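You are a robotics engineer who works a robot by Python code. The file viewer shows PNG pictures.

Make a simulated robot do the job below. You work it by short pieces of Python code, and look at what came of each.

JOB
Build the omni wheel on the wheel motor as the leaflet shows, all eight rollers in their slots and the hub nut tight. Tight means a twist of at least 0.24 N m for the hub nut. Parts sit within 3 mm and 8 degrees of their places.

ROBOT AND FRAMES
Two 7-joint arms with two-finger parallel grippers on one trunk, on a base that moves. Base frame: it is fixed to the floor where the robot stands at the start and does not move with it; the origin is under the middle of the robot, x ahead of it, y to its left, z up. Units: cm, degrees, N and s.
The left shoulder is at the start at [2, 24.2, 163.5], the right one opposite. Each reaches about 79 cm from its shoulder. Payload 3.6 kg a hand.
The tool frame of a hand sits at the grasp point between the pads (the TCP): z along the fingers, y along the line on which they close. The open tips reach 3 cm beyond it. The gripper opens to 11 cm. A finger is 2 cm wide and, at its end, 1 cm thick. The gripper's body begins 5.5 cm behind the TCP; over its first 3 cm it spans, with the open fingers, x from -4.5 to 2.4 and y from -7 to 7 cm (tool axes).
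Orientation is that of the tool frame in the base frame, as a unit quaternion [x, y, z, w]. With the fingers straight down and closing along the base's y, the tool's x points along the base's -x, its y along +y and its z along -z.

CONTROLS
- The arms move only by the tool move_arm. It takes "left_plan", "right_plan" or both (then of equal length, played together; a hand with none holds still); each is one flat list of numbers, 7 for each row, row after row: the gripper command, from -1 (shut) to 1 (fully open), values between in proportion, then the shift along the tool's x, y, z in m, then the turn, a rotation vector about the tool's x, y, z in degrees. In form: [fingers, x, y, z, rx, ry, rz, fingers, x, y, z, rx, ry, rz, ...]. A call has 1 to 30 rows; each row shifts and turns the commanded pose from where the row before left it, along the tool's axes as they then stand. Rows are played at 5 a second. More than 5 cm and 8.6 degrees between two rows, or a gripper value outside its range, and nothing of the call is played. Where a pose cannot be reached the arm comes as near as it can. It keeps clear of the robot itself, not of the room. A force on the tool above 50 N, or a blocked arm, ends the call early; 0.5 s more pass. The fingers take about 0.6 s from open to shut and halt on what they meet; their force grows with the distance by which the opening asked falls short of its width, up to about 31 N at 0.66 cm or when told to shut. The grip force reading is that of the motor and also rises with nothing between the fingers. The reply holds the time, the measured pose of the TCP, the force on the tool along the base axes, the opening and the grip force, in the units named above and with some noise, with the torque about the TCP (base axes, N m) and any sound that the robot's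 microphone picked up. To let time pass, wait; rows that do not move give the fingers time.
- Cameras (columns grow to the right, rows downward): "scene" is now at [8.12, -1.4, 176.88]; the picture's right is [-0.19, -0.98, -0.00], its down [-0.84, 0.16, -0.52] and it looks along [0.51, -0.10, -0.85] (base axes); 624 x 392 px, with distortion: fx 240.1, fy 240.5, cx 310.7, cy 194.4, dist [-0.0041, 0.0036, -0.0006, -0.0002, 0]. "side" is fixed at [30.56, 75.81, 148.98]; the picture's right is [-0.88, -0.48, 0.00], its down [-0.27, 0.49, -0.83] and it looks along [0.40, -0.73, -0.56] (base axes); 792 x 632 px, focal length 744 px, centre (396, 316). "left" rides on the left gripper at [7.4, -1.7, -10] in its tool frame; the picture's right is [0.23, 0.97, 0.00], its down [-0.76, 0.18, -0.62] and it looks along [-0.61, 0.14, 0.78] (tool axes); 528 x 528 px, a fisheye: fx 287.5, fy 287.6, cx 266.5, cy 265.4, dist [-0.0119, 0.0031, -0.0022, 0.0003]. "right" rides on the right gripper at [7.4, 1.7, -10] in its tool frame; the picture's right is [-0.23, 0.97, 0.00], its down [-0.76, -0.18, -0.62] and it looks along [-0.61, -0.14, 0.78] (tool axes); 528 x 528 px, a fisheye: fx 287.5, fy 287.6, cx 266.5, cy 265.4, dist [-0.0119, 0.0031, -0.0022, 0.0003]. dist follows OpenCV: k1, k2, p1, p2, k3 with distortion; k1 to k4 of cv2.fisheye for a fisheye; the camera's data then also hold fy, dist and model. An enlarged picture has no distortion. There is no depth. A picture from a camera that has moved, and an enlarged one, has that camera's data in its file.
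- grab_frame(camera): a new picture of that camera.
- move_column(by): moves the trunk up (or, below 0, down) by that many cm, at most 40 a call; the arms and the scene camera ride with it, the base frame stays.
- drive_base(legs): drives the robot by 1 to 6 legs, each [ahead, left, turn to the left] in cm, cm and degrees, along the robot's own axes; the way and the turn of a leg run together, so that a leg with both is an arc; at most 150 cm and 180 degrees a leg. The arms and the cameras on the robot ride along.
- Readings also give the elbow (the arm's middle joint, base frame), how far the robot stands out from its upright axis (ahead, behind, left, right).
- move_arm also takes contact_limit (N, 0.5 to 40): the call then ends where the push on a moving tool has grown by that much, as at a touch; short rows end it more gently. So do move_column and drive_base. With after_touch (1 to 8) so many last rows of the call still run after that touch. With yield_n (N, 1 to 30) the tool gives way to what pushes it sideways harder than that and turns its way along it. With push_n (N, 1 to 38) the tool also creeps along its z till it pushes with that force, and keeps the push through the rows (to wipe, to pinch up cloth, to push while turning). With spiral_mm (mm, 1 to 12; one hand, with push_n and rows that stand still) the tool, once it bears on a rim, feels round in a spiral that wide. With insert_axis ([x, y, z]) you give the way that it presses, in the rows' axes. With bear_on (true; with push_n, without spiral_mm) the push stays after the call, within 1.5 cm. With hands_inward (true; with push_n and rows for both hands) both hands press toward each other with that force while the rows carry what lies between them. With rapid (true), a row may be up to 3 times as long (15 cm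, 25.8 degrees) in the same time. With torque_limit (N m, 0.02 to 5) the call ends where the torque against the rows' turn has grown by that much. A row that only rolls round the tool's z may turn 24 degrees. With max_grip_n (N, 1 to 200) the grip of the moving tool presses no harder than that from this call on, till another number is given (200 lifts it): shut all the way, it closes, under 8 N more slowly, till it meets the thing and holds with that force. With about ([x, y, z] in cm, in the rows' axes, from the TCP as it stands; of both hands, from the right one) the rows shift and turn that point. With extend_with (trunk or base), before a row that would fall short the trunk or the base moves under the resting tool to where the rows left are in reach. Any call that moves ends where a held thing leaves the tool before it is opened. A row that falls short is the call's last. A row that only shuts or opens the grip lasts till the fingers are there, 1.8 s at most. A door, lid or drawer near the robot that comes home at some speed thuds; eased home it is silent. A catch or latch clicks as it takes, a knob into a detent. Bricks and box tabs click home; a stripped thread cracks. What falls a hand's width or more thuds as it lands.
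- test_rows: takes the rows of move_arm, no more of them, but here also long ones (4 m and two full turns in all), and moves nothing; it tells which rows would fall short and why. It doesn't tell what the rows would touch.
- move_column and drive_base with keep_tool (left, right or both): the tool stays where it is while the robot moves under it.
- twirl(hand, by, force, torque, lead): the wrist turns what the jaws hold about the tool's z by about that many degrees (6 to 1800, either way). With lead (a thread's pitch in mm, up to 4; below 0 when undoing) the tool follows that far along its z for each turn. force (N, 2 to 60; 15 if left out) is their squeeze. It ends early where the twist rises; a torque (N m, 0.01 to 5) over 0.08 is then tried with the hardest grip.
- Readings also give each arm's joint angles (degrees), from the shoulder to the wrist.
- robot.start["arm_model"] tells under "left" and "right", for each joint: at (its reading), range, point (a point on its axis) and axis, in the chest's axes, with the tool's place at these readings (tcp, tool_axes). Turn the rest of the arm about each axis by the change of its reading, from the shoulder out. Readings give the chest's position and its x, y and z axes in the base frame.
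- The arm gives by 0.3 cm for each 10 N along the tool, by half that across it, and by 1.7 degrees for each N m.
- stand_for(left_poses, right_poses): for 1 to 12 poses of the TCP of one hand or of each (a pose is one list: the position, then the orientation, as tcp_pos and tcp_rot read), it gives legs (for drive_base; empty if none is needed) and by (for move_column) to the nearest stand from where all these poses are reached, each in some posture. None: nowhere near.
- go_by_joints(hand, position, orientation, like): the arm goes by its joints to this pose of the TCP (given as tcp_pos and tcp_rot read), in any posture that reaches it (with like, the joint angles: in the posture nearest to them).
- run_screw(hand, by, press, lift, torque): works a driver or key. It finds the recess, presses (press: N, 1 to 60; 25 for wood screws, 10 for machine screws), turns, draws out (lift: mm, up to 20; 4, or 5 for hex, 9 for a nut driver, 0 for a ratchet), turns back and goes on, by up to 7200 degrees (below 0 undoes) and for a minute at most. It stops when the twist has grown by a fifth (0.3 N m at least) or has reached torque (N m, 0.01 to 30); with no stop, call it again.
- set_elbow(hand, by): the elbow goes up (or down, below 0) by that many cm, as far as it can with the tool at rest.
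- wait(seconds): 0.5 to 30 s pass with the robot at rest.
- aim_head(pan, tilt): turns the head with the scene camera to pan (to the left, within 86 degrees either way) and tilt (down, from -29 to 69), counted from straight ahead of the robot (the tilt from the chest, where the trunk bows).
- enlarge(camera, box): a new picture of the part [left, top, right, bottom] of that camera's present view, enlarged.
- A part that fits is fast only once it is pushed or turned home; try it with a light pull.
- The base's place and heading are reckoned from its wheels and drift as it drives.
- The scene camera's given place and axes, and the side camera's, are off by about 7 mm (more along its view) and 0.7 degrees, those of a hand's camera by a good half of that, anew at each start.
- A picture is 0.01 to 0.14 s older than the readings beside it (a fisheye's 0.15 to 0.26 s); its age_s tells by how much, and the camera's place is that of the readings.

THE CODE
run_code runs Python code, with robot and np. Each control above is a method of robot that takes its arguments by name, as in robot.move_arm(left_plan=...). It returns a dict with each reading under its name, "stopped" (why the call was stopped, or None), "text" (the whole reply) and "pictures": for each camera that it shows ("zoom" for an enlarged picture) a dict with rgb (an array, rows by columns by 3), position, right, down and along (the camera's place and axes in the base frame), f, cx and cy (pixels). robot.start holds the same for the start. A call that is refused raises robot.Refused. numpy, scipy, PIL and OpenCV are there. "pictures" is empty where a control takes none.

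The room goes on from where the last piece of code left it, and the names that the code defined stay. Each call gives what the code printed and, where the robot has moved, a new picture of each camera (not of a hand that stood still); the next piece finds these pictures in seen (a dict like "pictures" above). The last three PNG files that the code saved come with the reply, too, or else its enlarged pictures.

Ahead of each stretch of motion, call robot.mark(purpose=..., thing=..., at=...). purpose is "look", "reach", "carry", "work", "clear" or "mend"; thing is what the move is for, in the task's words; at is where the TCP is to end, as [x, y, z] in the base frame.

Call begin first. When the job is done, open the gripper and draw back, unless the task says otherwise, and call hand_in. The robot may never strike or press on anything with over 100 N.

Request:
begin()

```text
The code runs in /workdir/runs/start0.
t: 0.0
left_tcp_pos: [36.89, 18.46, 110.64]
left_tcp_rot: [0.0, 1.0, 0.0, -0.001]
left_contact_force: [-0.4, 0.0, 0.3]
left_torque: [-0.04, 0.0, 0.03]
left_gripper_width: 11.01
left_finger_force: 0.1
left_joint angles: [7.3, 2.5, -13.8, 82.8, 38.9, -108.5, 48.1]
left_elbow: [8.53, 24.95, 132.78]
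right_tcp_pos: [28.45, -48.16, 114.31]
right_tcp_rot: [0.0, 1.0, 0.0, 0.0]
right_contact_force: [0.4, -0.5, -0.9]
right_torque: [0.0, 0.01, -0.01]
right_gripper_width: 10.99
right_finger_force: 0.0
right_joint angles: [-6.8, 23.8, 20.4, 89.9, 61.1, -111.8, 17.8]
right_elbow: [1.42, -37.76, 135.28]
trunk travel left (down, up): [-74.8, 1.5]
robot x, y, heading: [0.0, -0.36, 0.2]
stands out: [42.7, 27.0, 30.5, 55.1]
chest position: [0.03, 0.03, 163.49]
chest axes: [[1.0, 0.0, 0.0001], [0.0, 1.0, 0.0001], [-0.0001, -0.0001, 1.0]]
head pan, tilt: [-11.0, 58.7]
at 0 s; pictures: scene, right, left, side
```

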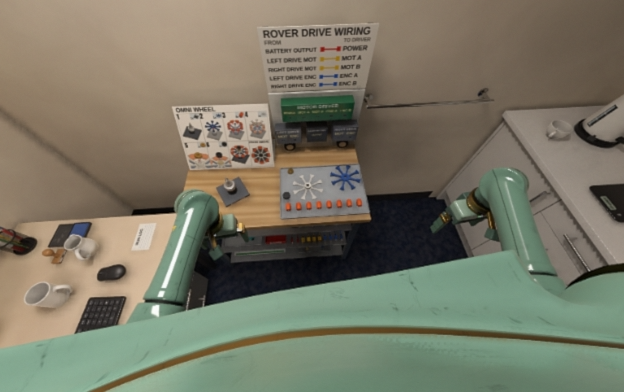

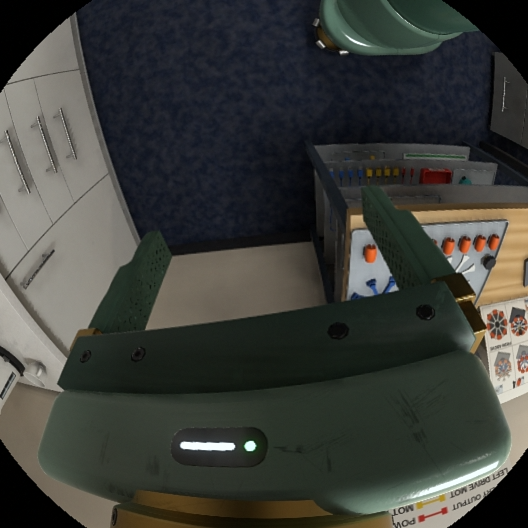

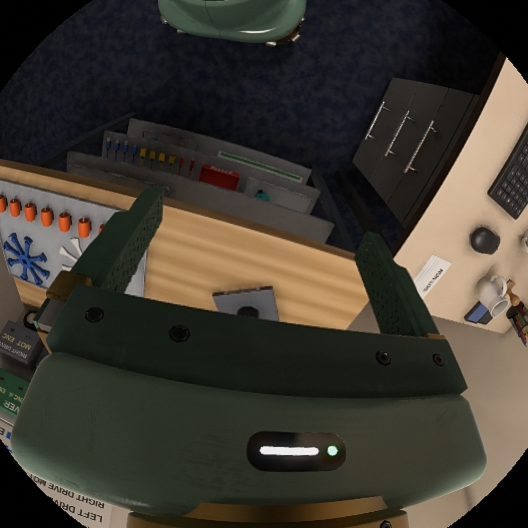

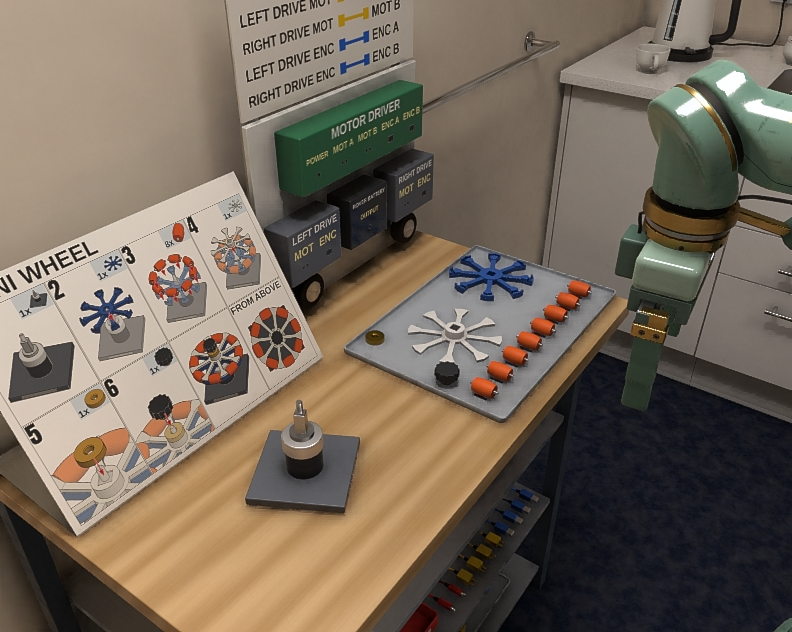

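```python
from PIL import Image
import cv2
print(robot.start.keys())
def sv(p,name):
    Image.fromarray(p['rgb']).save(name)
r=robot.enlarge(camera='scene',box=[168,98,280,174]); z1=r['pictures']['zoom']; sv(z1,'a.png'); print(z1['rgb'].shape, {k:v for k,v in z1.items() if k!='rgb'})
r=robot.enlarge(camera='side',box=[0,170,330,540]); z2=r['pictures']['zoom']; sv(z2,'b.png');print(z2['rgb'].shape, {k:v for k,v in z2.items() if k!='rgb'})
r=robot.enlarge(camera='side',box=[335,230,625,430]); z3=r['pictures']['zoom']; sv(z3,'c.png')
print(robot.start['arm_model'])
```

```text
dict_keys(['stopped', 'text', 't', 'left_tcp_pos', 'left_tcp_rot', 'left_contact_force', 'left_torque', 'left_gripper_width', 'left_finger_force', 'left_joint angles', 'left_elbow', 'right_tcp_pos', 'right_tcp_rot', 'right_contact_force', 'right_torque', 'right_gripper_width', 'right_finger_force', 'right_joint angles', 'right_elbow', 'trunk travel left (down, up)', 'robot x, y, heading', 'stands out', 'chest position', 'chest axes', 'head pan, tilt', 'pictures', 'arm_model'])
(388, 624, 3) {'position': array([  8.12,  -1.4 , 176.88]), 'right': array([-1.914e-01, -9.815e-01, -1.000e-04]), 'down': array([-0.8392,  0.1637, -0.5186]), 'along': array([ 0.5091, -0.0992, -0.855 ]), 'f': 1229.5, 'cx': 756.1, 'cy': 492.4, 'age_s': 0.045}
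(632, 792, 3) {'position': array([ 30.56,  75.81, 148.98]), 'right': array([-0.8756, -0.483 ,  0.    ]), 'down': array([-0.2703,  0.49  , -0.8287]), 'along': array([ 0.4003, -0.7257, -0.5596]), 'f': 1271.5, 'cx': 676.4, 'cy': 249.4, 'age_s': 0.04}
{'left': {'at': [7.28, 2.47, -13.8, 82.79, 38.92, -108.52, 48.15], 'range': [[-66.0, 170.0], [-23.0, 147.0], [-147.0, 147.0], [2.0, 144.0], [-164.0, 164.0], [-164.0, 164.0], [-172.0, 172.0]], 'point': [[1.96, 17.39, 0.02], [1.96, 24.19, 0.02], [3.15, 24.59, -9.25], [8.73, 24.83, -30.57], [17.71, 22.92, -33.59], [36.77, 18.39, -33.82], [36.77, 18.39, -39.32]], 'axis': [[0.0, -1.0, 0.0001], [0.9919, 0.0, 0.127], [-0.1269, -0.0429, 0.991], [-0.2312, -0.9703, -0.0716], [-0.9729, 0.231, 0.0121], [-0.645, -0.5776, 0.5004], [0.0001, 0.0002, 1.0]], 'slides': [False, False, False, False, False, False, False], 'tcp': [36.77, 18.39, -52.82], 'tool_axes': [[-1.0, 0.0001, 0.0001], [0.0001, 1.0, -0.0002], [-0.0001, -0.0002, -1.0]]}, 'right': {'at': [-6.77, 23.84, 20.37, 89.9, 61.1, -111.75, 17.82], 'range': [[-66.0, 170.0], [-23.0, 147.0], [-147.0, 147.0], [2.0, 144.0], [-164.0, 164.0], [-164.0, 164.0], [-172.0, 172.0]], 'point': [[1.96, -17.35, 0.03], [1.96, -24.15, 0.03], [0.96, -27.94, -8.47], [1.37, -37.69, -28.22], [9.78, -41.81, -30.62], [28.33, -48.06, -30.07], [28.33, -48.06, -35.57]], 'axis': [[0.0, -1.0, 0.0001], [-0.993, 0.0, 0.1177], [-0.1077, -0.4044, -0.9082], [-0.301, -0.8574, 0.4174], [0.9473, -0.319, 0.0277], [0.2649, -0.8245, -0.5], [-0.0001, -0.0002, -1.0]], 'slides': [False, False, False, False, False, False, False], 'tcp': [28.33, -48.06, -49.07], 'tool_axes': [[-1.0, 0.0, 0.0001], [0.0, 1.0, -0.0002], [-0.0001, -0.0002, -1.0]]}}
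at 0 s; pictures: a.png, b.png, c.png
```

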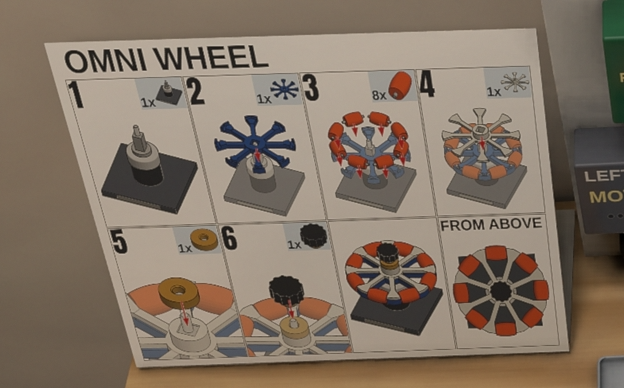

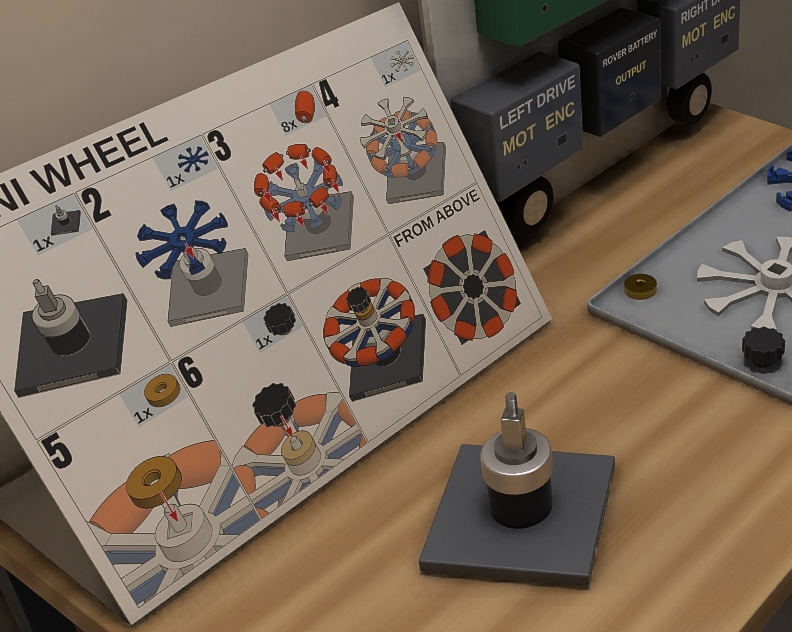

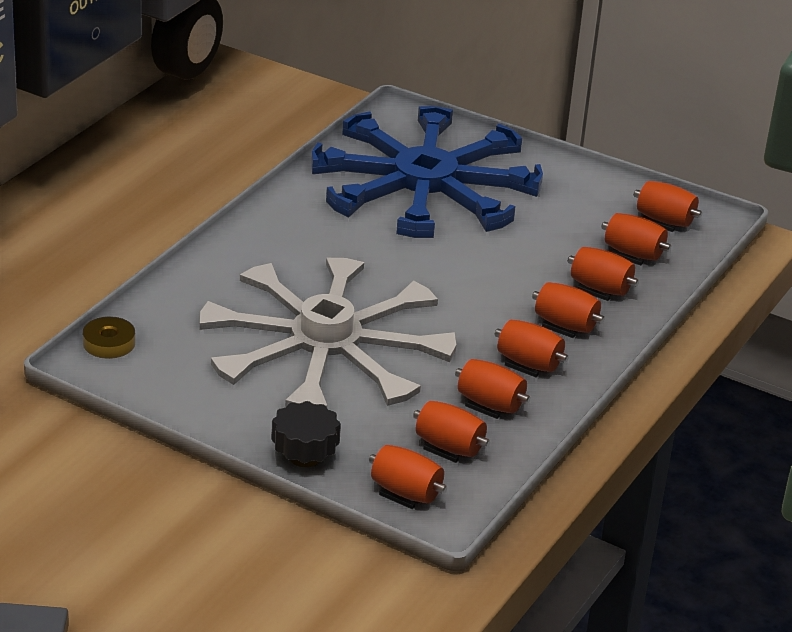

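```python
def zoom(cam,box,name=None):
    r=robot.enlarge(camera=cam,box=[float(b) for b in box]); z=r['pictures']['zoom']
    if name: sv(z,name)
    return z
zs_blue=zoom('side',[425,225,557,330],'a.png')
zs_white=zoom('side',[390,290,522,395],'b.png')
zs_mot=zoom('side',[230,395,380,515],'c.png')
```

```text
at 0 s; pictures: a.png, b.png, c.png
```

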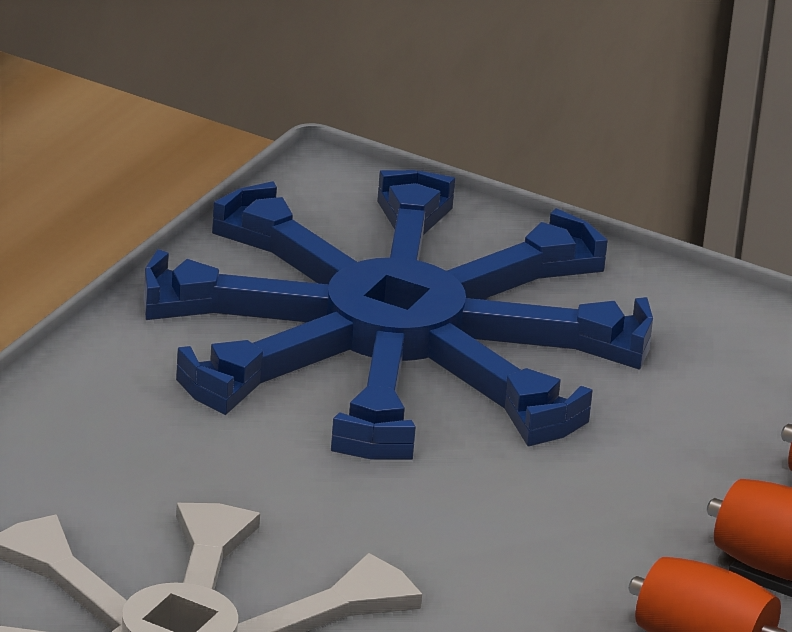

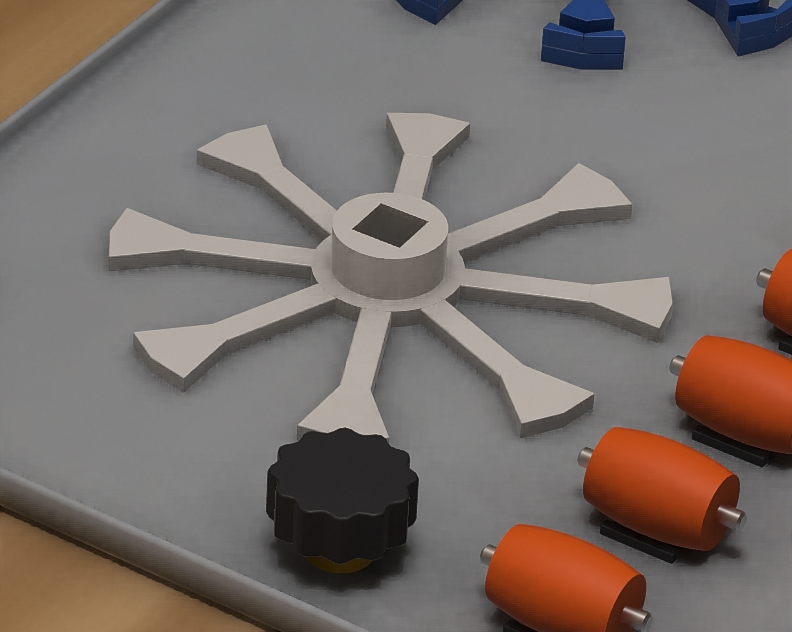

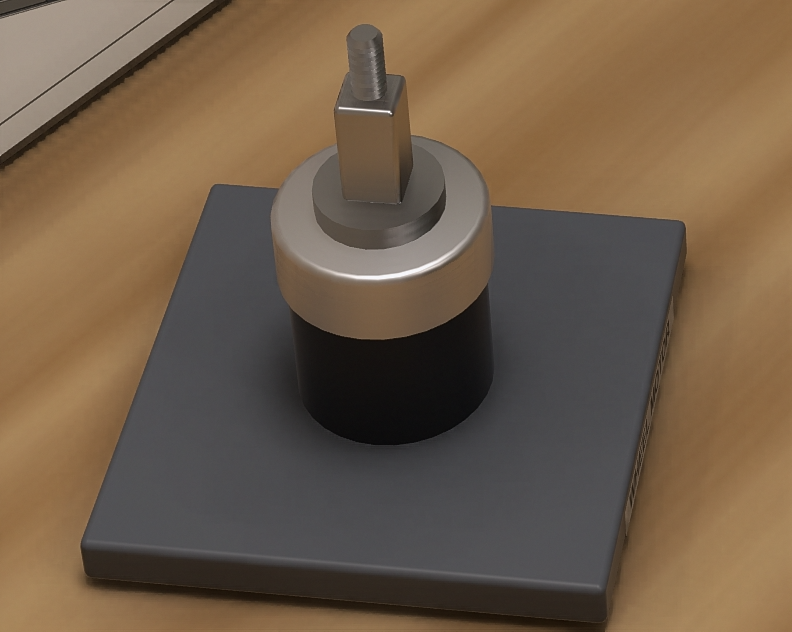

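```python
zc_tray=zoom('scene',[272,158,376,223],'a.png')
zc_mot=zoom('scene',[182,160,286,225],'b.png')
z=zoom('side',[130,205,280,325],'c.png')
```

```text
at 0 s; pictures: a.png, b.png, c.png
```

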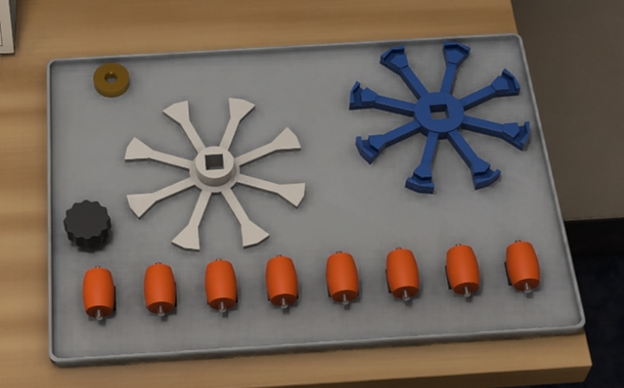

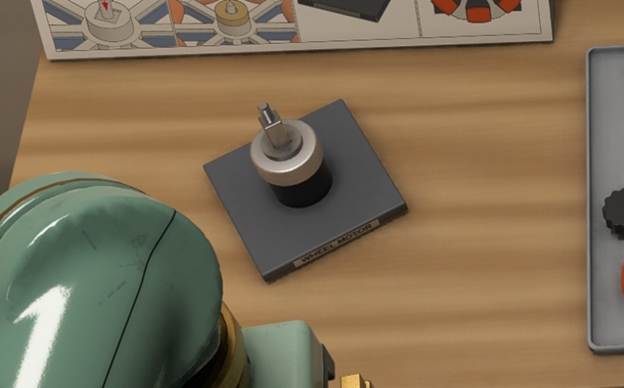

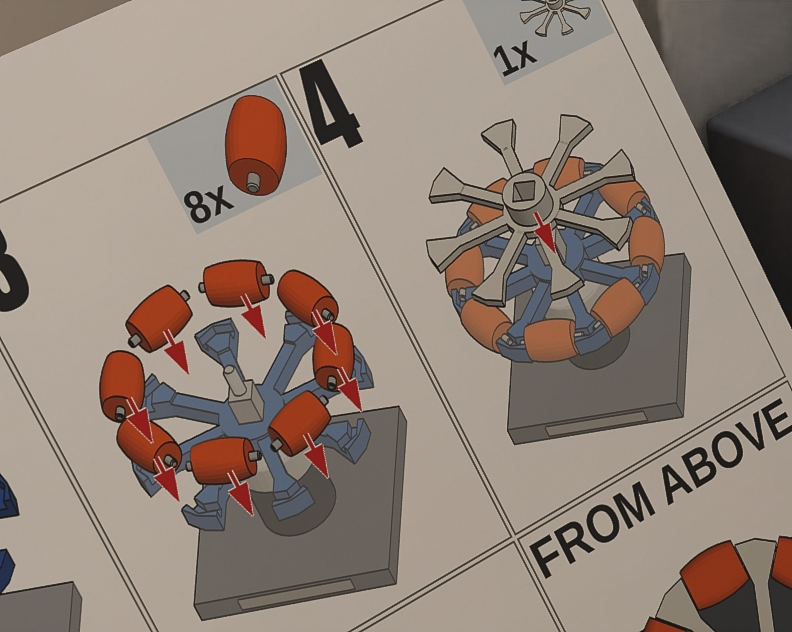

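```python
from scipy.spatial.transform import Rotation as Rot
from scipy.optimize import least_squares
np.set_printoptions(precision=3,suppress=True,linewidth=160)
def camR(p):
    M=np.array([p['right'],p['down'],p['along']],float)
    U,S,Vt=np.linalg.svd(M); return U@Vt
def ray(p,uv):
    u,v=uv
    fx=p['f']; fy=p.get('fy',fx)
    if 'dist' in p and p.get('dist') is not None:
        K=np.array([[fx,0,p['cx']],[0,fy,p['cy']],[0,0,1.]])
        pts=np.array([[[u,v]]],float)
        if 'fish' in str(p.get('model','')):
            q=cv2.fisheye.undistortPoints(pts,K,np.array(p['dist'],float))[0,0]
        else:
            q=cv2.undistortPoints(pts,K,np.array(p['dist'],float))[0,0]
    else:
        q=[(u-p['cx'])/fx,(v-p['cy'])/fy]
    d=camR(p).T@np.array([q[0],q[1],1.]); return np.array(p['position'],float),d/np.linalg.norm(d)
def proj(p,X):
    X=np.atleast_2d(np.array(X,float))
    c=(X-np.array(p['position']))@camR(p).T
    fx=p['f']; fy=p.get('fy',fx)
    if 'dist' in p and p.get('dist') is not None:
        K=np.array([[fx,0,p['cx']],[0,fy,p['cy']],[0,0,1.]])
        if 'fish' in str(p.get('model','')):
            return cv2.fisheye.projectPoints(c.reshape(-1,1,3),np.zeros(3),np.zeros(3),K,np.array(p['dist'],float))[0].reshape(-1,2)
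        return cv2.projectPoints(c,np.zeros(3),np.zeros(3),K,np.array(p['dist'],float))[0].reshape(-1,2)
    return np.stack([fx*c[:,0]/c[:,2]+p['cx'],fy*c[:,1]/c[:,2]+p['cy']],1)
def tri(obs):
    A=np.zeros((3,3));b=np.zeros(3);rs=[]
    for p,uv in obs:
        o,d=ray(p,uv);M=np.eye(3)-np.outer(d,d);A+=M;b+=M@o;rs.append((o,M))
    X=np.linalg.solve(A,b); return X,[round(float(np.linalg.norm(M@(X-o))),2) for o,M in rs]
def onz(p,uv,z):
    o,d=ray(p,uv); return o+d*(z-o[2])/d[2]
print({k:v for k,v in robot.start['pictures']['left'].items() if k!='rgb'})
print({k:v for k,v in robot.start['pictures']['scene'].items() if k!='rgb'})
print('blue hub',tri([(zs_blue,(397,293)),(zc_tray,(439,111))]))
print('white hub',tri([(zs_white,(390,225)),(zc_tray,(214,161.5))]))
print('nut',tri([(zs_white,(342,473)),(zc_tray,(87,219))]))
print('washer',tri([(z3,(108,331)),(zc_tray,(111,77))]))
print('stud top',tri([(zs_mot,(364,34)),(zc_mot,(263,106))]))
print('base c1',tri([(zs_mot,(213,185)),(zc_mot,(342,99))]))
print('base c2',tri([(zs_mot,(685,222)),(zc_mot,(409,205))]))
print('base c3',tri([(zs_mot,(607,588)),(zc_mot,(266,276))]))
print('base c4',tri([(zs_mot,(82,543)),(zc_mot,(204,166))]))
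for a,b in zip([(407,474),(451,430),(492,386),(531,346),(568,307),(603,271),(636,237),(668,204)],[(99,292),(160,288),(221,284),(282,280),(342,276),(402,273),(463,269),(523,265)]):
    print('roller',tri([(z3,a),(zc_tray,b)]))
for a,b in zip([(27,366),(461,558),(766,210),(385,87)],[(50,62),(53,360),(583,325),(520,36)]):
    print('tray',tri([(z3,a),(zc_tray,b)]))
```

```text
{'position': array([ 29.39,  16.59, 120.62]), 'right': array([-0.228,  0.974, -0.   ]), 'down': array([0.762, 0.178, 0.623]), 'along': array([ 0.607,  0.142, -0.782]), 'f': 287.5, 'cx': 266.5, 'cy': 265.4, 'fy': 287.6, 'dist': array([-0.012,  0.003, -0.002,  0.   ]), 'model': 'fisheye', 'age_s': 0.186}
{'position': array([  8.12,  -1.4 , 176.88]), 'right': array([-0.191, -0.982, -0.   ]), 'down': array([-0.839,  0.164, -0.519]), 'along': array([ 0.509, -0.099, -0.855]), 'f': 240.1, 'cx': 310.7, 'cy': 194.4, 'fy': 240.5, 'dist': array([-0.004,  0.004, -0.001, -0.   ,  0.   ]), 'model': 'radial', 'age_s': 0.045}
blue hub (array([ 70.524, -30.559,  82.367]), [0.42, 0.42])
white hub (array([ 68.783, -11.828,  82.957]), [0.45, 0.45])
nut (array([65.176, -1.342, 83.388]), [0.48, 0.48])
washer (array([79.372, -5.207, 81.841]), [0.39, 0.39])
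stud top (array([73.06 , 22.979, 92.249]), [0.49, 0.49])
base c1 (array([80.827, 19.766, 81.622]), [0.45, 0.45])
base c2 (array([69.783, 15.114, 81.514]), [0.42, 0.42])
base c3 (array([65.323, 26.051, 81.605]), [0.57, 0.57])
base c4 (array([76.348, 30.694, 81.594]), [0.49, 0.49])
roller (array([59.38 , -1.314, 82.205]), [0.52, 0.52])
roller (array([58.815, -5.832, 82.201]), [0.55, 0.55])
roller (array([ 58.256, -10.362,  82.304]), [0.52, 0.52])
roller (array([ 57.708, -14.906,  82.307]), [0.52, 0.52])
roller (array([ 57.13 , -19.372,  82.431]), [0.51, 0.51])
roller (array([ 56.539, -23.847,  82.46 ]), [0.48, 0.48])
roller (array([ 56.021, -28.444,  82.408]), [0.48, 0.48])
roller (array([ 55.451, -32.946,  82.476]), [0.48, 0.48])
tray (array([81.936, -0.485, 81.593]), [0.49, 0.49])
tray (array([54.708,  2.803, 81.705]), [0.54, 0.54])
tray (array([ 50.042, -35.982,  81.958]), [0.43, 0.43])
tray (array([ 77.23 , -39.487,  81.715]), [0.31, 0.31])
at 0 s; pictures: none, as the robot has not moved
```

```python
def Rdown(yaw):
    return Rot.from_euler('z',yaw,degrees=True)*Rot.from_quat([0,1,0,0])
def pose(p,yaw): return [float(x) for x in p]+[float(x) for x in Rdown(yaw).as_quat()]
P=[pose([70.5,-30.5,84],-7),pose([68.8,-11.8,84],-7),pose([79.4,-5.2,84],-7),pose([59.4,-1.3,84],-7),pose([55.4,-33,84],-7),
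   pose([73,23,91],22),pose([73,23,98],22),pose([78.3,25.2,91],22),pose([70.8,28.3,91],-68),pose([75.2,28.3,95],67),pose([70.5,-30.5,95],-7)]
for kw in (dict(left_poses=P),dict(right_poses=P)):
    try:
        r=robot.stand_for(**kw); print(r['text'] if r else r)
    except Exception as e: print(e)
zf=zoom('side',[570,290,720,420],'a.png')
zl=zoom('left',[60,150,460,450],'b.png')
zr=zoom('scene',[160,170,400,290],'c.png')
```

```text
legs: [[22.5, -22.5, 0.0], [0.0, 0.0, -15.0]]
by: -50.0
legs: [[22.5, 22.5, 0.0], [0.0, 0.0, 15.0]]
by: -50.0
at 0 s; pictures: scene, side, a.png, b.png, c.png
```

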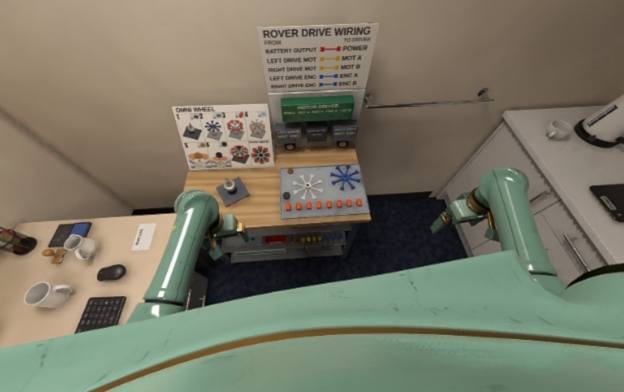

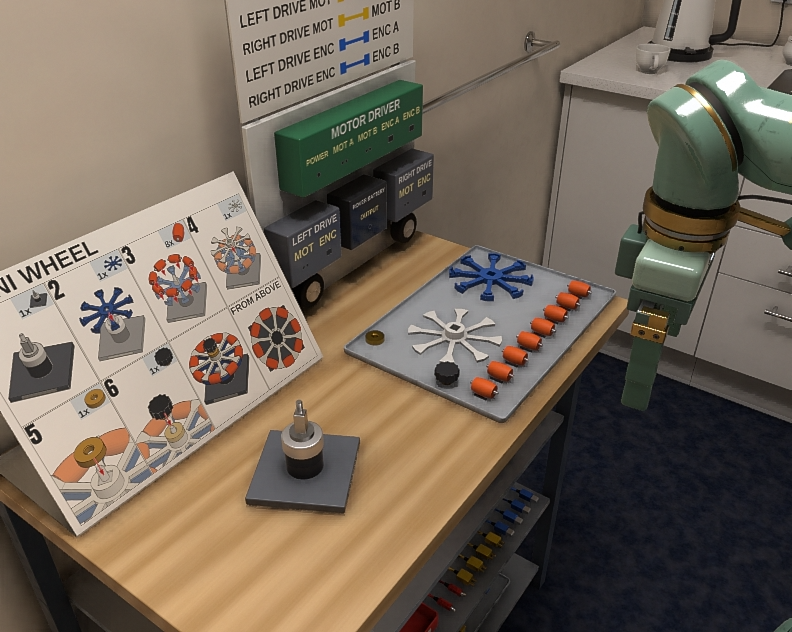

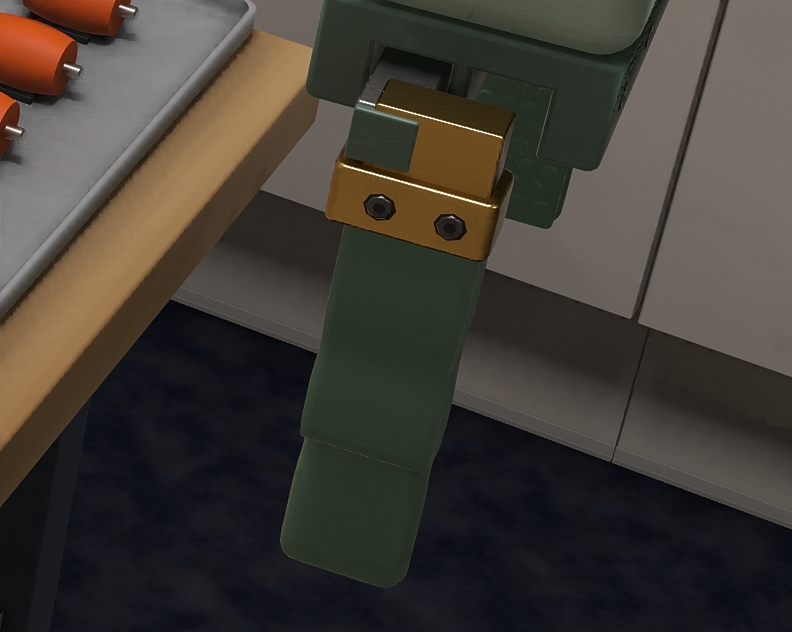

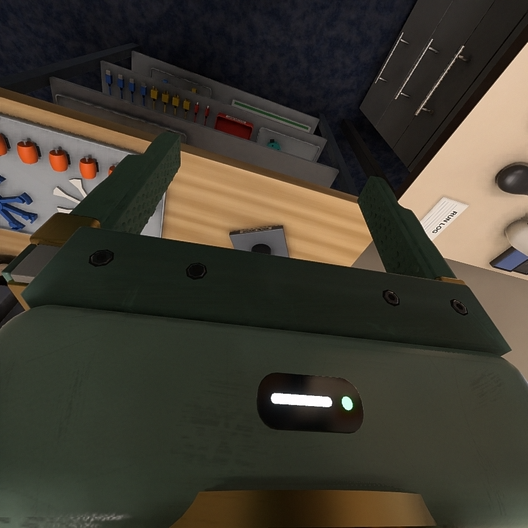

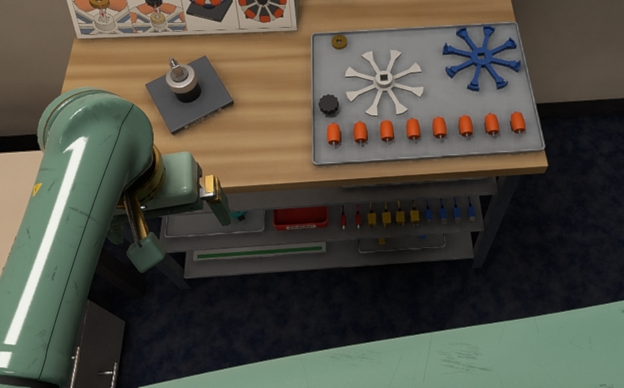

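```python
S0=robot.start['pictures']
for n,uv in [('front right',(546,166)),('front mid',(240,187)),('left edge a',(72,40)),('left edge b',(62,90))]:
    print(n,onz(zr,uv,80.6))
print('desk', tri([(S0['scene'],(144,237)),(S0['left'],(431,276))]), tri([(S0['scene'],(111,272)),(S0['left'],(485,240))]))
for uv in [(172,213),(10,226),(130,318)]: print('desk',onz(S0['scene'],uv,75))
for uv in [(503,55),(450,160),(400,250),(348,328)]: print('desk edge',onz(S0['left'],uv,75))
for uv in [(395,78),(352,165),(470,92),(405,220)]: print('drawer',onz(S0['left'],uv,0),onz(S0['left'],uv,55))
for uv in [(165,25),(230,42),(295,35),(305,10)]: print('base L',onz(S0['left'],uv,10),onz(S0['left'],uv,25))
for uv in [(320,40),(380,55),(440,42)]: print('base R',onz(S0['right'],uv,10),onz(S0['right'],uv,25))
for uv in [(502,111),(605,265)]: print('counter',onz(S0['scene'],uv,90))
print('leaflet',tri([(z1,(137,366)),(z2,(130,622))]),tri([(z1,(569,352)),(z2,(551,321))]),tri([(z1,(541,28)),(z2,(399,3))]))
print('driver box',tri([(S0['scene'],(281,108)),(S0['side'],(296,142))]),tri([(S0['scene'],(355,103)),(S0['side'],(422,84))]))
AM=robot.start['arm_model']
def fk(hand,q):
    m=AM[hand]; R=np.eye(3); t=np.zeros(3); pts=[]
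    for i in range(7):
        a=np.array(m['axis'][i]);a/=np.linalg.norm(a);p=np.array(m['point'][i])
        pts.append(R@p+t)
        Ri=Rot.from_rotvec(a*np.radians(q[i]-m['at'][i])).as_matrix()
        t=t+R@(p-Ri@p); R=R@Ri
    return R@np.array(m['tcp'])+t, R@np.array(m['tool_axes']).T, np.array(pts)
def ik(hand,p,Rm,q0,w=0.003):
    rg=np.array(AM[hand]['range'],float)
    def f(q):
        t,R,_=fk(hand,q)
        return np.r_[t-p,Rot.from_matrix(R@Rm.T).as_rotvec()*30,w*(q-q0)]
    s=least_squares(f,np.clip(q0,rg[:,0]+1,rg[:,1]-1),bounds=(rg[:,0],rg[:,1]))
    return s.x,np.linalg.norm(s.fun[:6])
print(fk('right',robot.start['right_joint angles'])[0])
for e in (2,10,20,30,45,60):
    q=np.array(AM['right']['at']);q[3]=e; pts=fk('right',q)[2]; print(e,np.linalg.norm(pts[5]-pts[1]))
```

```text
front right [ 47.856 -35.861  80.6  ]
front mid [53.938 15.452 80.6  ]
left edge a [90.796 45.079 80.6  ]
left edge b [79.411 46.081 80.6  ]
desk (array([61.553, 66.153, 72.508]), [0.85, 0.85]) (array([47.457, 76.743, 72.706]), [1.02, 1.02])
desk [71.236 53.333 75.   ]
desk [ 78.439 125.259  75.   ]
desk [28.188 64.389 75.   ]
desk edge [ 7.655 55.434 75.   ]
desk edge [32.801 52.206 75.   ]
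desk edge [54.362 51.202 75.   ]
desk edge [80.159 50.156 75.   ]
drawer [14.092 67.704  0.   ] [21.068 44.397 55.   ]
drawer [58.632 62.495  0.   ] [45.298 41.564 55.   ]
drawer [  1.882 106.632  -0.   ] [14.425 65.575 55.   ]
drawer [ 77.334 101.439  -0.   ] [55.472 62.75  55.   ]
base L [ 15.572 -24.293  10.   ] [ 17.446 -18.75   25.   ]
base L [20.078  1.161 10.   ] [21.341  3.253 25.   ]
base L [12.315 22.835 10.   ] [14.631 21.988 25.   ]
base L [ 1.354 23.783 10.   ] [ 5.156 22.808 25.   ]
base R [ 11.429 -24.117  10.   ] [ 12.697 -27.033  25.   ]
base R [19.495 -1.587 10.   ] [19.705 -7.457 25.   ]
base R [13.208 27.349 10.   ] [14.242 17.686 25.   ]
counter [  91.397 -122.187   90.   ]
counter [  10.54  -109.389   90.   ]
leaflet (array([90.478, 43.819, 80.731]), [0.46, 0.46]) (array([84.102,  2.395, 80.823]), [0.43, 0.43]) (array([ 99.222,  -0.29 , 106.709]), [0.25, 0.25])
driver box (array([ 90.995,  -5.01 , 110.695]), [0.2, 0.2]) (array([ 86.949, -35.454, 111.501]), [0.04, 0.04])
[ 28.288 -48.048 -49.093]
2 60.086247622039664
10 60.2745825316226
20 60.09773109486484
30 59.46422752080473
45 57.66929475196004
60 54.88948368544141
at 0 s; pictures: none, as the robot has not moved
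```

```python
r=robot.enlarge(camera='right',box=[290,0,500,130]); print(r.keys()); print(r['text']); sv(r['pictures']['zoom'],'a.png')
zl0=zoom('left',[0,185,110,295],'b.png')
zl1=zoom('left',[200,255,290,345],'c.png')
zfingL0=zoom('left',[90,175,180,265]); zfingL1=zoom('left',[335,220,425,310])
r=robot.grab_frame(camera='left'); print(r.keys(), r['text'])
```

```text
dict_keys(['stopped', 'text', '0.89 times; it has an f, cx and cy of its own', 'pictures'])
0.89 times; it has an f, cx and cy of its own
dict_keys(['stopped', 'text', 'taken', 'pictures']) taken
at 0 s; pictures: a.png, b.png, c.png
```

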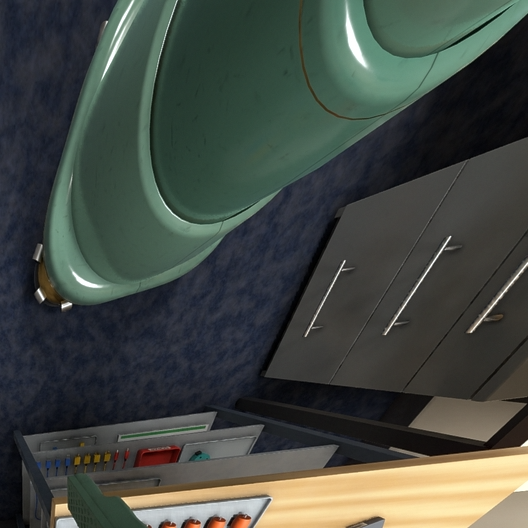

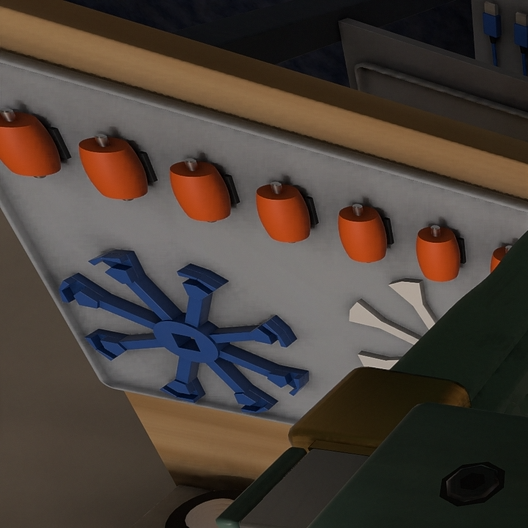

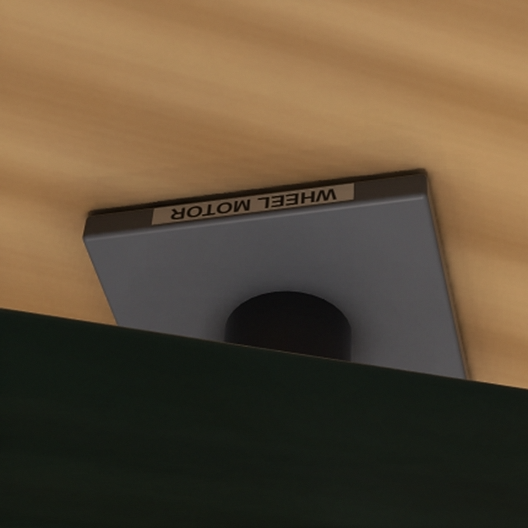

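```python
def rectify(p,c,z,half,s=60,yaw=0):
    # top view: up = +x (turned by yaw), left = +y
    n=int(2*half*s); jj,ii=np.meshgrid(np.arange(n),np.arange(n))
    a=(n/2-ii)/s; b=(n/2-jj)/s; cy_,sy_=np.cos(np.radians(yaw)),np.sin(np.radians(yaw))
    X=np.stack([c[0]+a*cy_-b*sy_,c[1]+a*sy_+b*cy_,np.full(a.shape,z)],-1).reshape(-1,3)
    uv=proj(p,X).reshape(n,n,2).astype(np.float32)
    return cv2.remap(p['rgb'],uv[...,0],uv[...,1],cv2.INTER_CUBIC)
def gam(im,g=0.6): return (255*(im/255.)**g).astype(np.uint8)
c=onz(zs_blue,(397,293),82.0); print(c)
Image.fromarray(gam(rectify(zs_blue,c,82.0,8,60))).save('a.png')
c=onz(zs_white,(388,268),81.5); print(c)
Image.fromarray(gam(rectify(zs_white,c,81.5,8,60))).save('b.png')
def vert_z(p,uv,xy):
    o,d=ray(p,uv); t=((xy[0]-o[0])*d[0]+(xy[1]-o[1])*d[1])/(d[0]**2+d[1]**2); return o[2]+t*d[2]
C=np.array([onz(zs_mot,uv,81.6) for uv in [(213,185),(685,222),(607,588),(82,543)]]); print(C, np.linalg.norm(C-np.roll(C,1,0),axis=1)); mc=C.mean(0); print(mc)
d=C-np.roll(C,1,0); print(np.degrees(np.arctan2(d[:,1],d[:,0]))%90)
for n,uv in [('stud top',(364,34)),('sq top',(369,92)),('collar top',(379,184)),('gear top',(381,207))]: print(n,vert_z(zs_mot,uv,mc))
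print('base bottom',vert_z(zs_mot,(605,623),C[2]))
zt=vert_z(zs_mot,(369,92),mc)
Q=np.array([onz(zs_mot,uv,zt) for uv in [(346,72),(406,76),(395,113),(334,108)]]);d=Q-np.roll(Q,1,0);print(np.linalg.norm(d,axis=1),np.degrees(np.arctan2(d[:,1],d[:,0]))%90)
D=lambda p,X: (np.array(X)-p['position'])@p['along']/p['f']
print('stud d',36*D(zs_mot,[73,23,92]),'collar d',133*D(zs_mot,[73,23,88]),'gear d',222*D(zs_mot,[73,23,87]))
print('boss d',115*D(zs_white,[68.8,-11.8,83]),'nut d',151*D(zs_white,[65,-1.3,83.4]))
zs_nut=zoom('side',[350,310,482,415],'c.png')
```

```text
[ 70.255 -30.747  82.   ]
[ 68.307 -11.599  81.5  ]
[[80.286 19.984 81.6  ]
 [69.251 15.419 81.6  ]
 [64.69  26.305 81.6  ]
 [75.754 30.907 81.6  ]] [11.826 11.942 11.802 11.983]
[72.495 23.154 81.6  ]
[22.533 22.471 22.73  22.585]
stud top 92.14881451105555
sq top 90.4524935843628
collar top 87.67722434944234
gear top 86.96972584204437
base bottom 80.4648120090852
[1.217 1.372 1.246 1.385] [22.659 23.202 23.28  22.007]
stud d 0.8007454664183862 collar d 3.03424954238196 gear d 5.0963764135397795
boss d 2.9819471933634856 nut d 3.598806071604496
at 0 s; pictures: a.png, b.png, c.png
```

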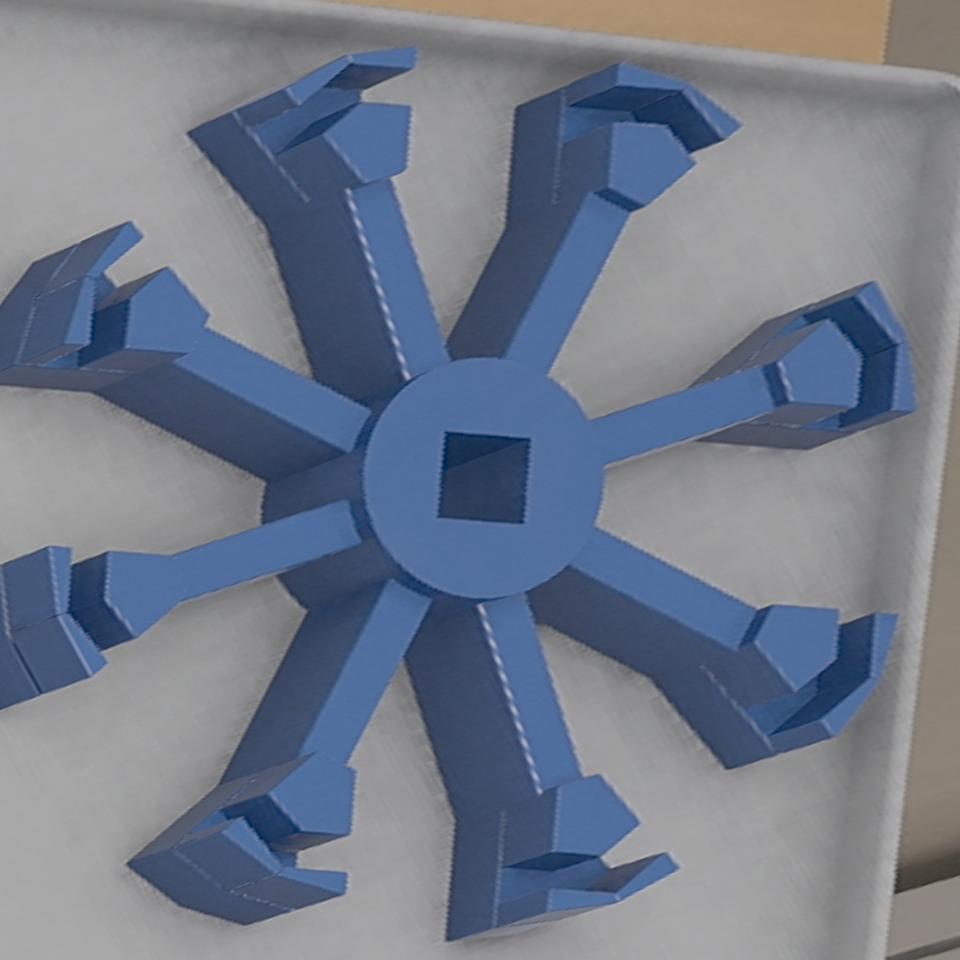

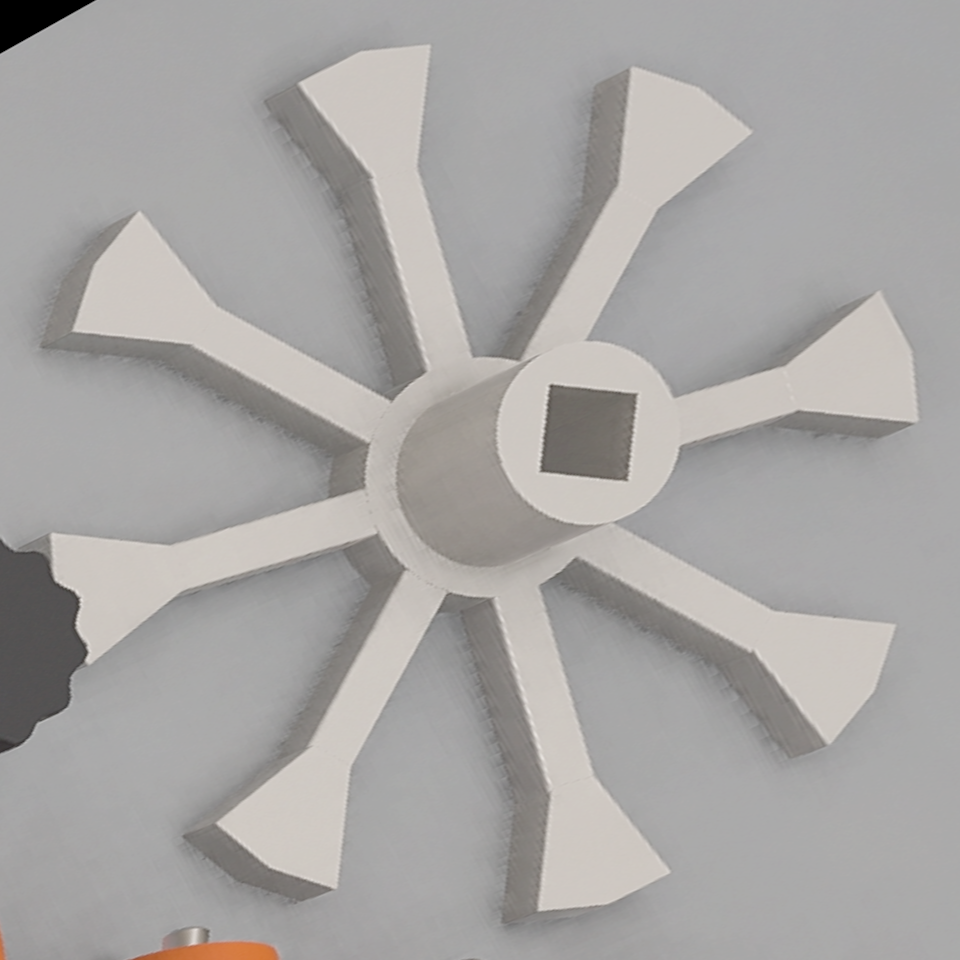

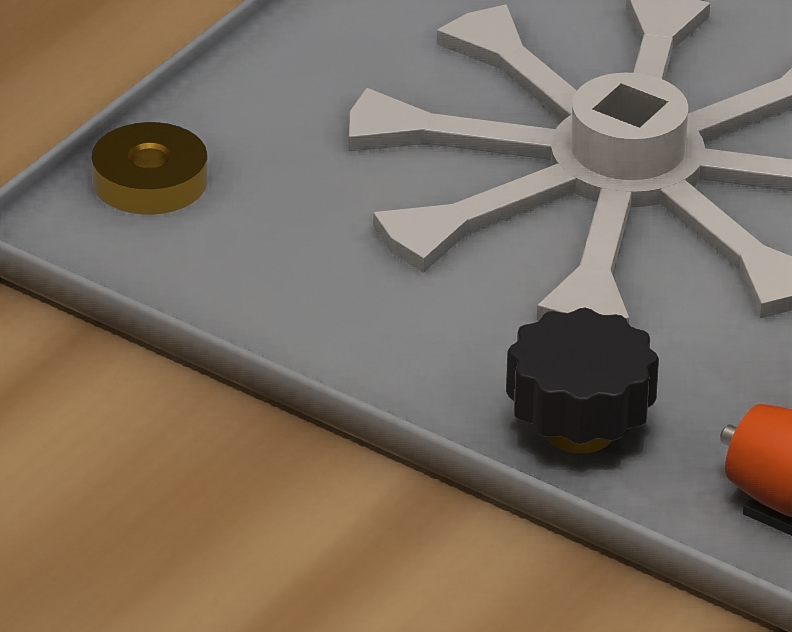

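```python
def evalstand(B,h,zc,verbose=False):
    Rc=Rot.from_euler('z',h,degrees=True).as_matrix(); c=np.array([B[0],B[1],zc])
    q0=np.array([40,20,-14,70,39,-108,48.]); out=[]
    for p,yaw in [([70.5,-30.5,84],-4),([79.4,-5.2,84],-7),([59.4,-1.3,84],-7),([59.4,-1.3,95],-7),([55.4,-33,84],-7),([73,23,91],22),([73,23,98],22),([78.9,25.5,91],22),([75.5,29,91],67),([70.5,29,91],-68),([67,20.5,91],22)]:
        q,e=ik('left',Rc.T@(np.array(p)-c),Rc.T@Rdown(yaw).as_matrix(),q0)
        pts=fk('left',q)[2]
        out.append(np.linalg.norm(pts[5]-pts[1]))
        if verbose: print(p,yaw,q.round(0),round(e,2),'elbow',(Rc@pts[3]+c).round(0))
    return np.round(out,1)
for B,h,zc in [((20,-21),-15,123.5),((19,-20),-20,123.5),((22,-22),-7,123.5),((19,-18),-25,125.5)]:
    print(B,h,zc,evalstand(B,h,zc))
evalstand((19,-20),-20,123.5,True)
```

```text
(20, -21) -15 123.5 [57.1 55.6 37.5 32.8 48.8 51.4 50.  57.6 56.2 52.1 45.2]
(19, -20) -20 123.5 [56.5 54.8 36.7 31.9 48.4 50.5 49.1 56.7 55.3 51.2 44.3]
(22, -22) -7 123.5 [58.  56.8 38.6 34.  49.4 52.5 51.2 58.7 57.3 53.2 46.3]
(19, -18) -25 125.5 [56.5 54.  36.5 31.  49.  49.  47.3 55.1 53.8 49.7 42.9]
[70.5, -30.5, 84] -4 [  42.  -12.  -14.   52.   40. -118.   74.] 0.0 elbow [ 48. -13. 103.]
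[79.4, -5.2, 84] -7 [  38.   14.   -3.   60.   56. -122.   51.] 0.0 elbow [ 51.   2. 101.]
[59.4, -1.3, 84] -7 [   4.   44.  -20.  116.   85. -123.   88.] 0.0 elbow [ 40.  20. 100.]
[59.4, -1.3, 95] -7 [  29.   65.  -39.  127.  109. -119.  104.] 0.0 elbow [ 47.  25. 112.]
[55.4, -33, 84] -7 [  16.  -23.  -19.   84.   36. -137.   86.] 0.0 elbow [ 35. -14.  97.]
[73, 23, 91] 22 [  16.   44.   18.   77.   88. -138.   72.] 0.0 elbow [ 45.  20. 103.]
[73, 23, 98] 22 [  16.   67.   -1.   82.  110. -127.   80.] 0.0 elbow [ 45.  27. 112.]
[78.9, 25.5, 91] 22 [  38.   41.   17.   51.   63. -127.   50.] 0.0 elbow [ 52.  16. 107.]
[75.5, 29, 91] 67 [  36.   34.   40.   58.   48. -135.   86.] 0.0 elbow [ 51.  14. 105.]
[70.5, 29, 91] -68 [  11.   46.   28.   75.   86. -137.  -28.] 0.0 elbow [ 43.  22. 104.]
[67, 20.5, 91] 22 [  -5.   53.   18.   97.  100. -130.   83.] 0.0 elbow [ 39.  25. 105.]
at 0 s; pictures: none, as the robot has not moved
```

```python
robot.mark(purpose='reach',thing='blue wheel plate',at=[36.9,18.5,97.6])
r=robot.move_column(by=-13); print(r['stopped'], r['left_tcp_pos'], r['chest position'], r['stands out'])
if not r['stopped']:
    r=robot.move_column(by=-27,keep_tool='left'); print(r['text'])
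```

```text
None [36.88, 18.34, 97.76] [0.12, 0.07, 150.42] [42.7, 27.0, 30.5, 55.1]
t: 3.9
left_tcp_pos: [36.71, 18.43, 97.68]
left_tcp_rot: [0.0, 1.0, 0.0, -0.001]
left_contact_force: [0.3, -1.2, 0.5]
left_torque: [0.02, -0.03, 0.0]
left_gripper_width: 11.01
left_finger_force: 0.2
left_joint angles: [6.3, -3.4, -7.2, 98.2, 45.0, -131.1, 54.6]
left_elbow: [8.61, 21.89, 112.45]
left hand out of reach, approached as far as the arm can: row 1
right_tcp_pos: [28.39, -48.13, 94.27]
right_tcp_rot: [0.0, 1.0, 0.0, 0.0]
right_contact_force: [0.1, 0.2, 0.1]
right_torque: [0.02, -0.02, 0.0]
right_gripper_width: 10.99
right_finger_force: 0.0
right_joint angles: [-11.5, 40.7, 4.8, 91.0, 71.1, -97.8, 26.8]
right_elbow: [0.27, -44.63, 119.6]
trunk travel left (down, up): [-54.6, 21.7]
robot x, y, heading: [0.0, -0.36, 0.2]
stands out: [42.7, 27.0, 29.8, 55.2]
chest position: [0.45, 0.06, 143.22]
chest axes: [[0.9999, 0.0, -0.0158], [0.0, 1.0, 0.0002], [0.0158, -0.0002, 0.9999]]
head pan, tilt: [-11.0, 58.7]
at 4 s; pictures: scene, right, left, side
```

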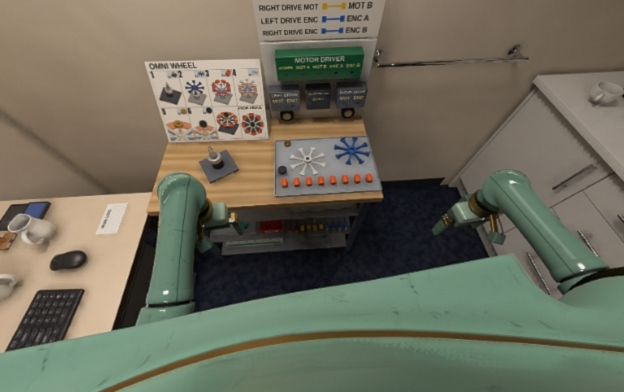

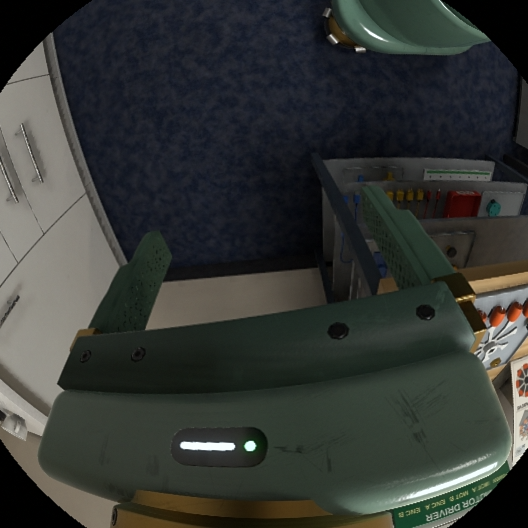

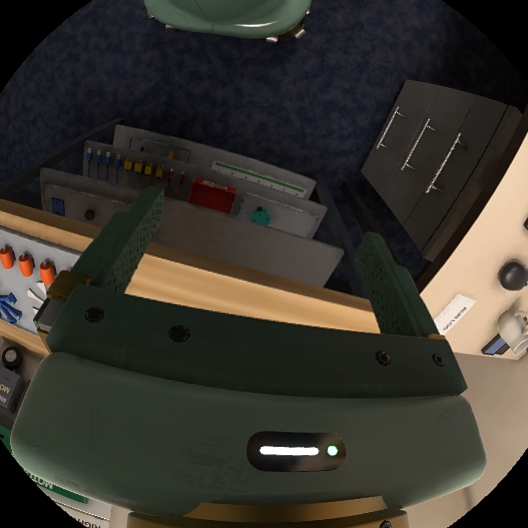

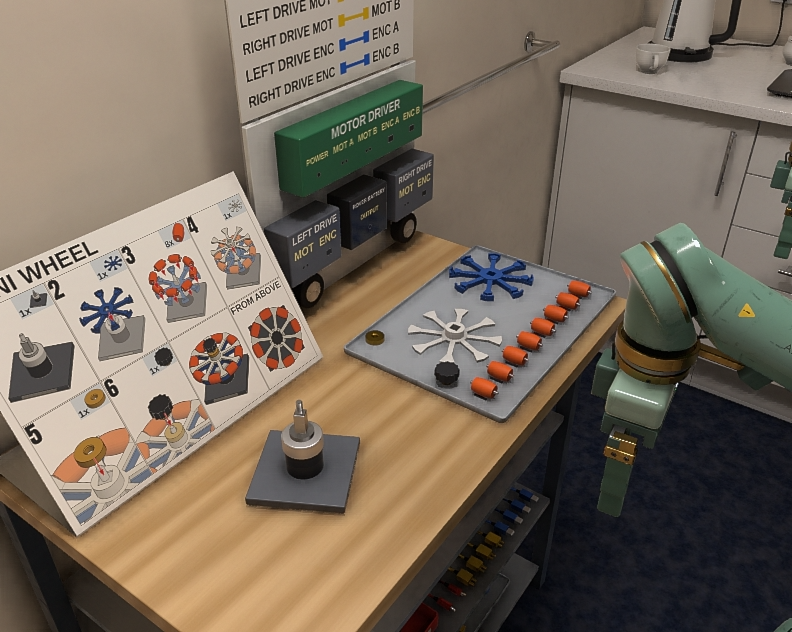

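```python
last=r
def cur(r=None,hand='left'):
    r=r or last
    return np.array(r[hand+'_tcp_pos'],float),Rot.from_quat(r[hand+'_tcp_rot'])
def rows_from(p0,R0,poses):
    out=[];p,R=np.array(p0,float),R0
    for g,q,Q in poses:
        out+= [float(g)]+list(R.inv().apply(np.array(q)-p)/100)+list((R.inv()*Q).as_rotvec(degrees=True)); p,R=np.array(q,float),Q
    return [float(x) for x in out]
p0,R0=cur()
for d in ([0,0,5],[0,0,20],[10,0,20],[15,5,20],[12,0,0]):
    print(d,robot.test_rows(left_plan=rows_from(p0,R0,[(1,p0+np.array(d)*k/4,R0) for k in range(1,5)]))['text'])
print(robot.stand_for(left_poses=P)['text'])
print(robot.stand_for(left_poses=P[:5])['text'])
print(robot.stand_for(left_poses=P[5:10])['text'])
zc1_tray=zoom('scene',[270,132,386,204],'a.png'); zc1_mot=zoom('scene',[166,130,270,195],'b.png')
z=zoom('right',[290,0,500,130],'c.png')
```

```text
[0, 0, 5] every row is in reach
[0, 0, 20] every row is in reach
[10, 0, 20] every row is in reach
[15, 5, 20] every row is in reach
[12, 0, 0] every row is in reach
legs: [[22.5, -15.0, 0.0], [0.0, 0.0, -15.0]]
by: -30.0
legs: [[22.5, -30.0, 0.0]]
by: -30.0
legs: [[22.5, 0.0, 0.0]]
by: -30.0
at 4 s; pictures: scene, side, a.png, b.png, c.png
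```

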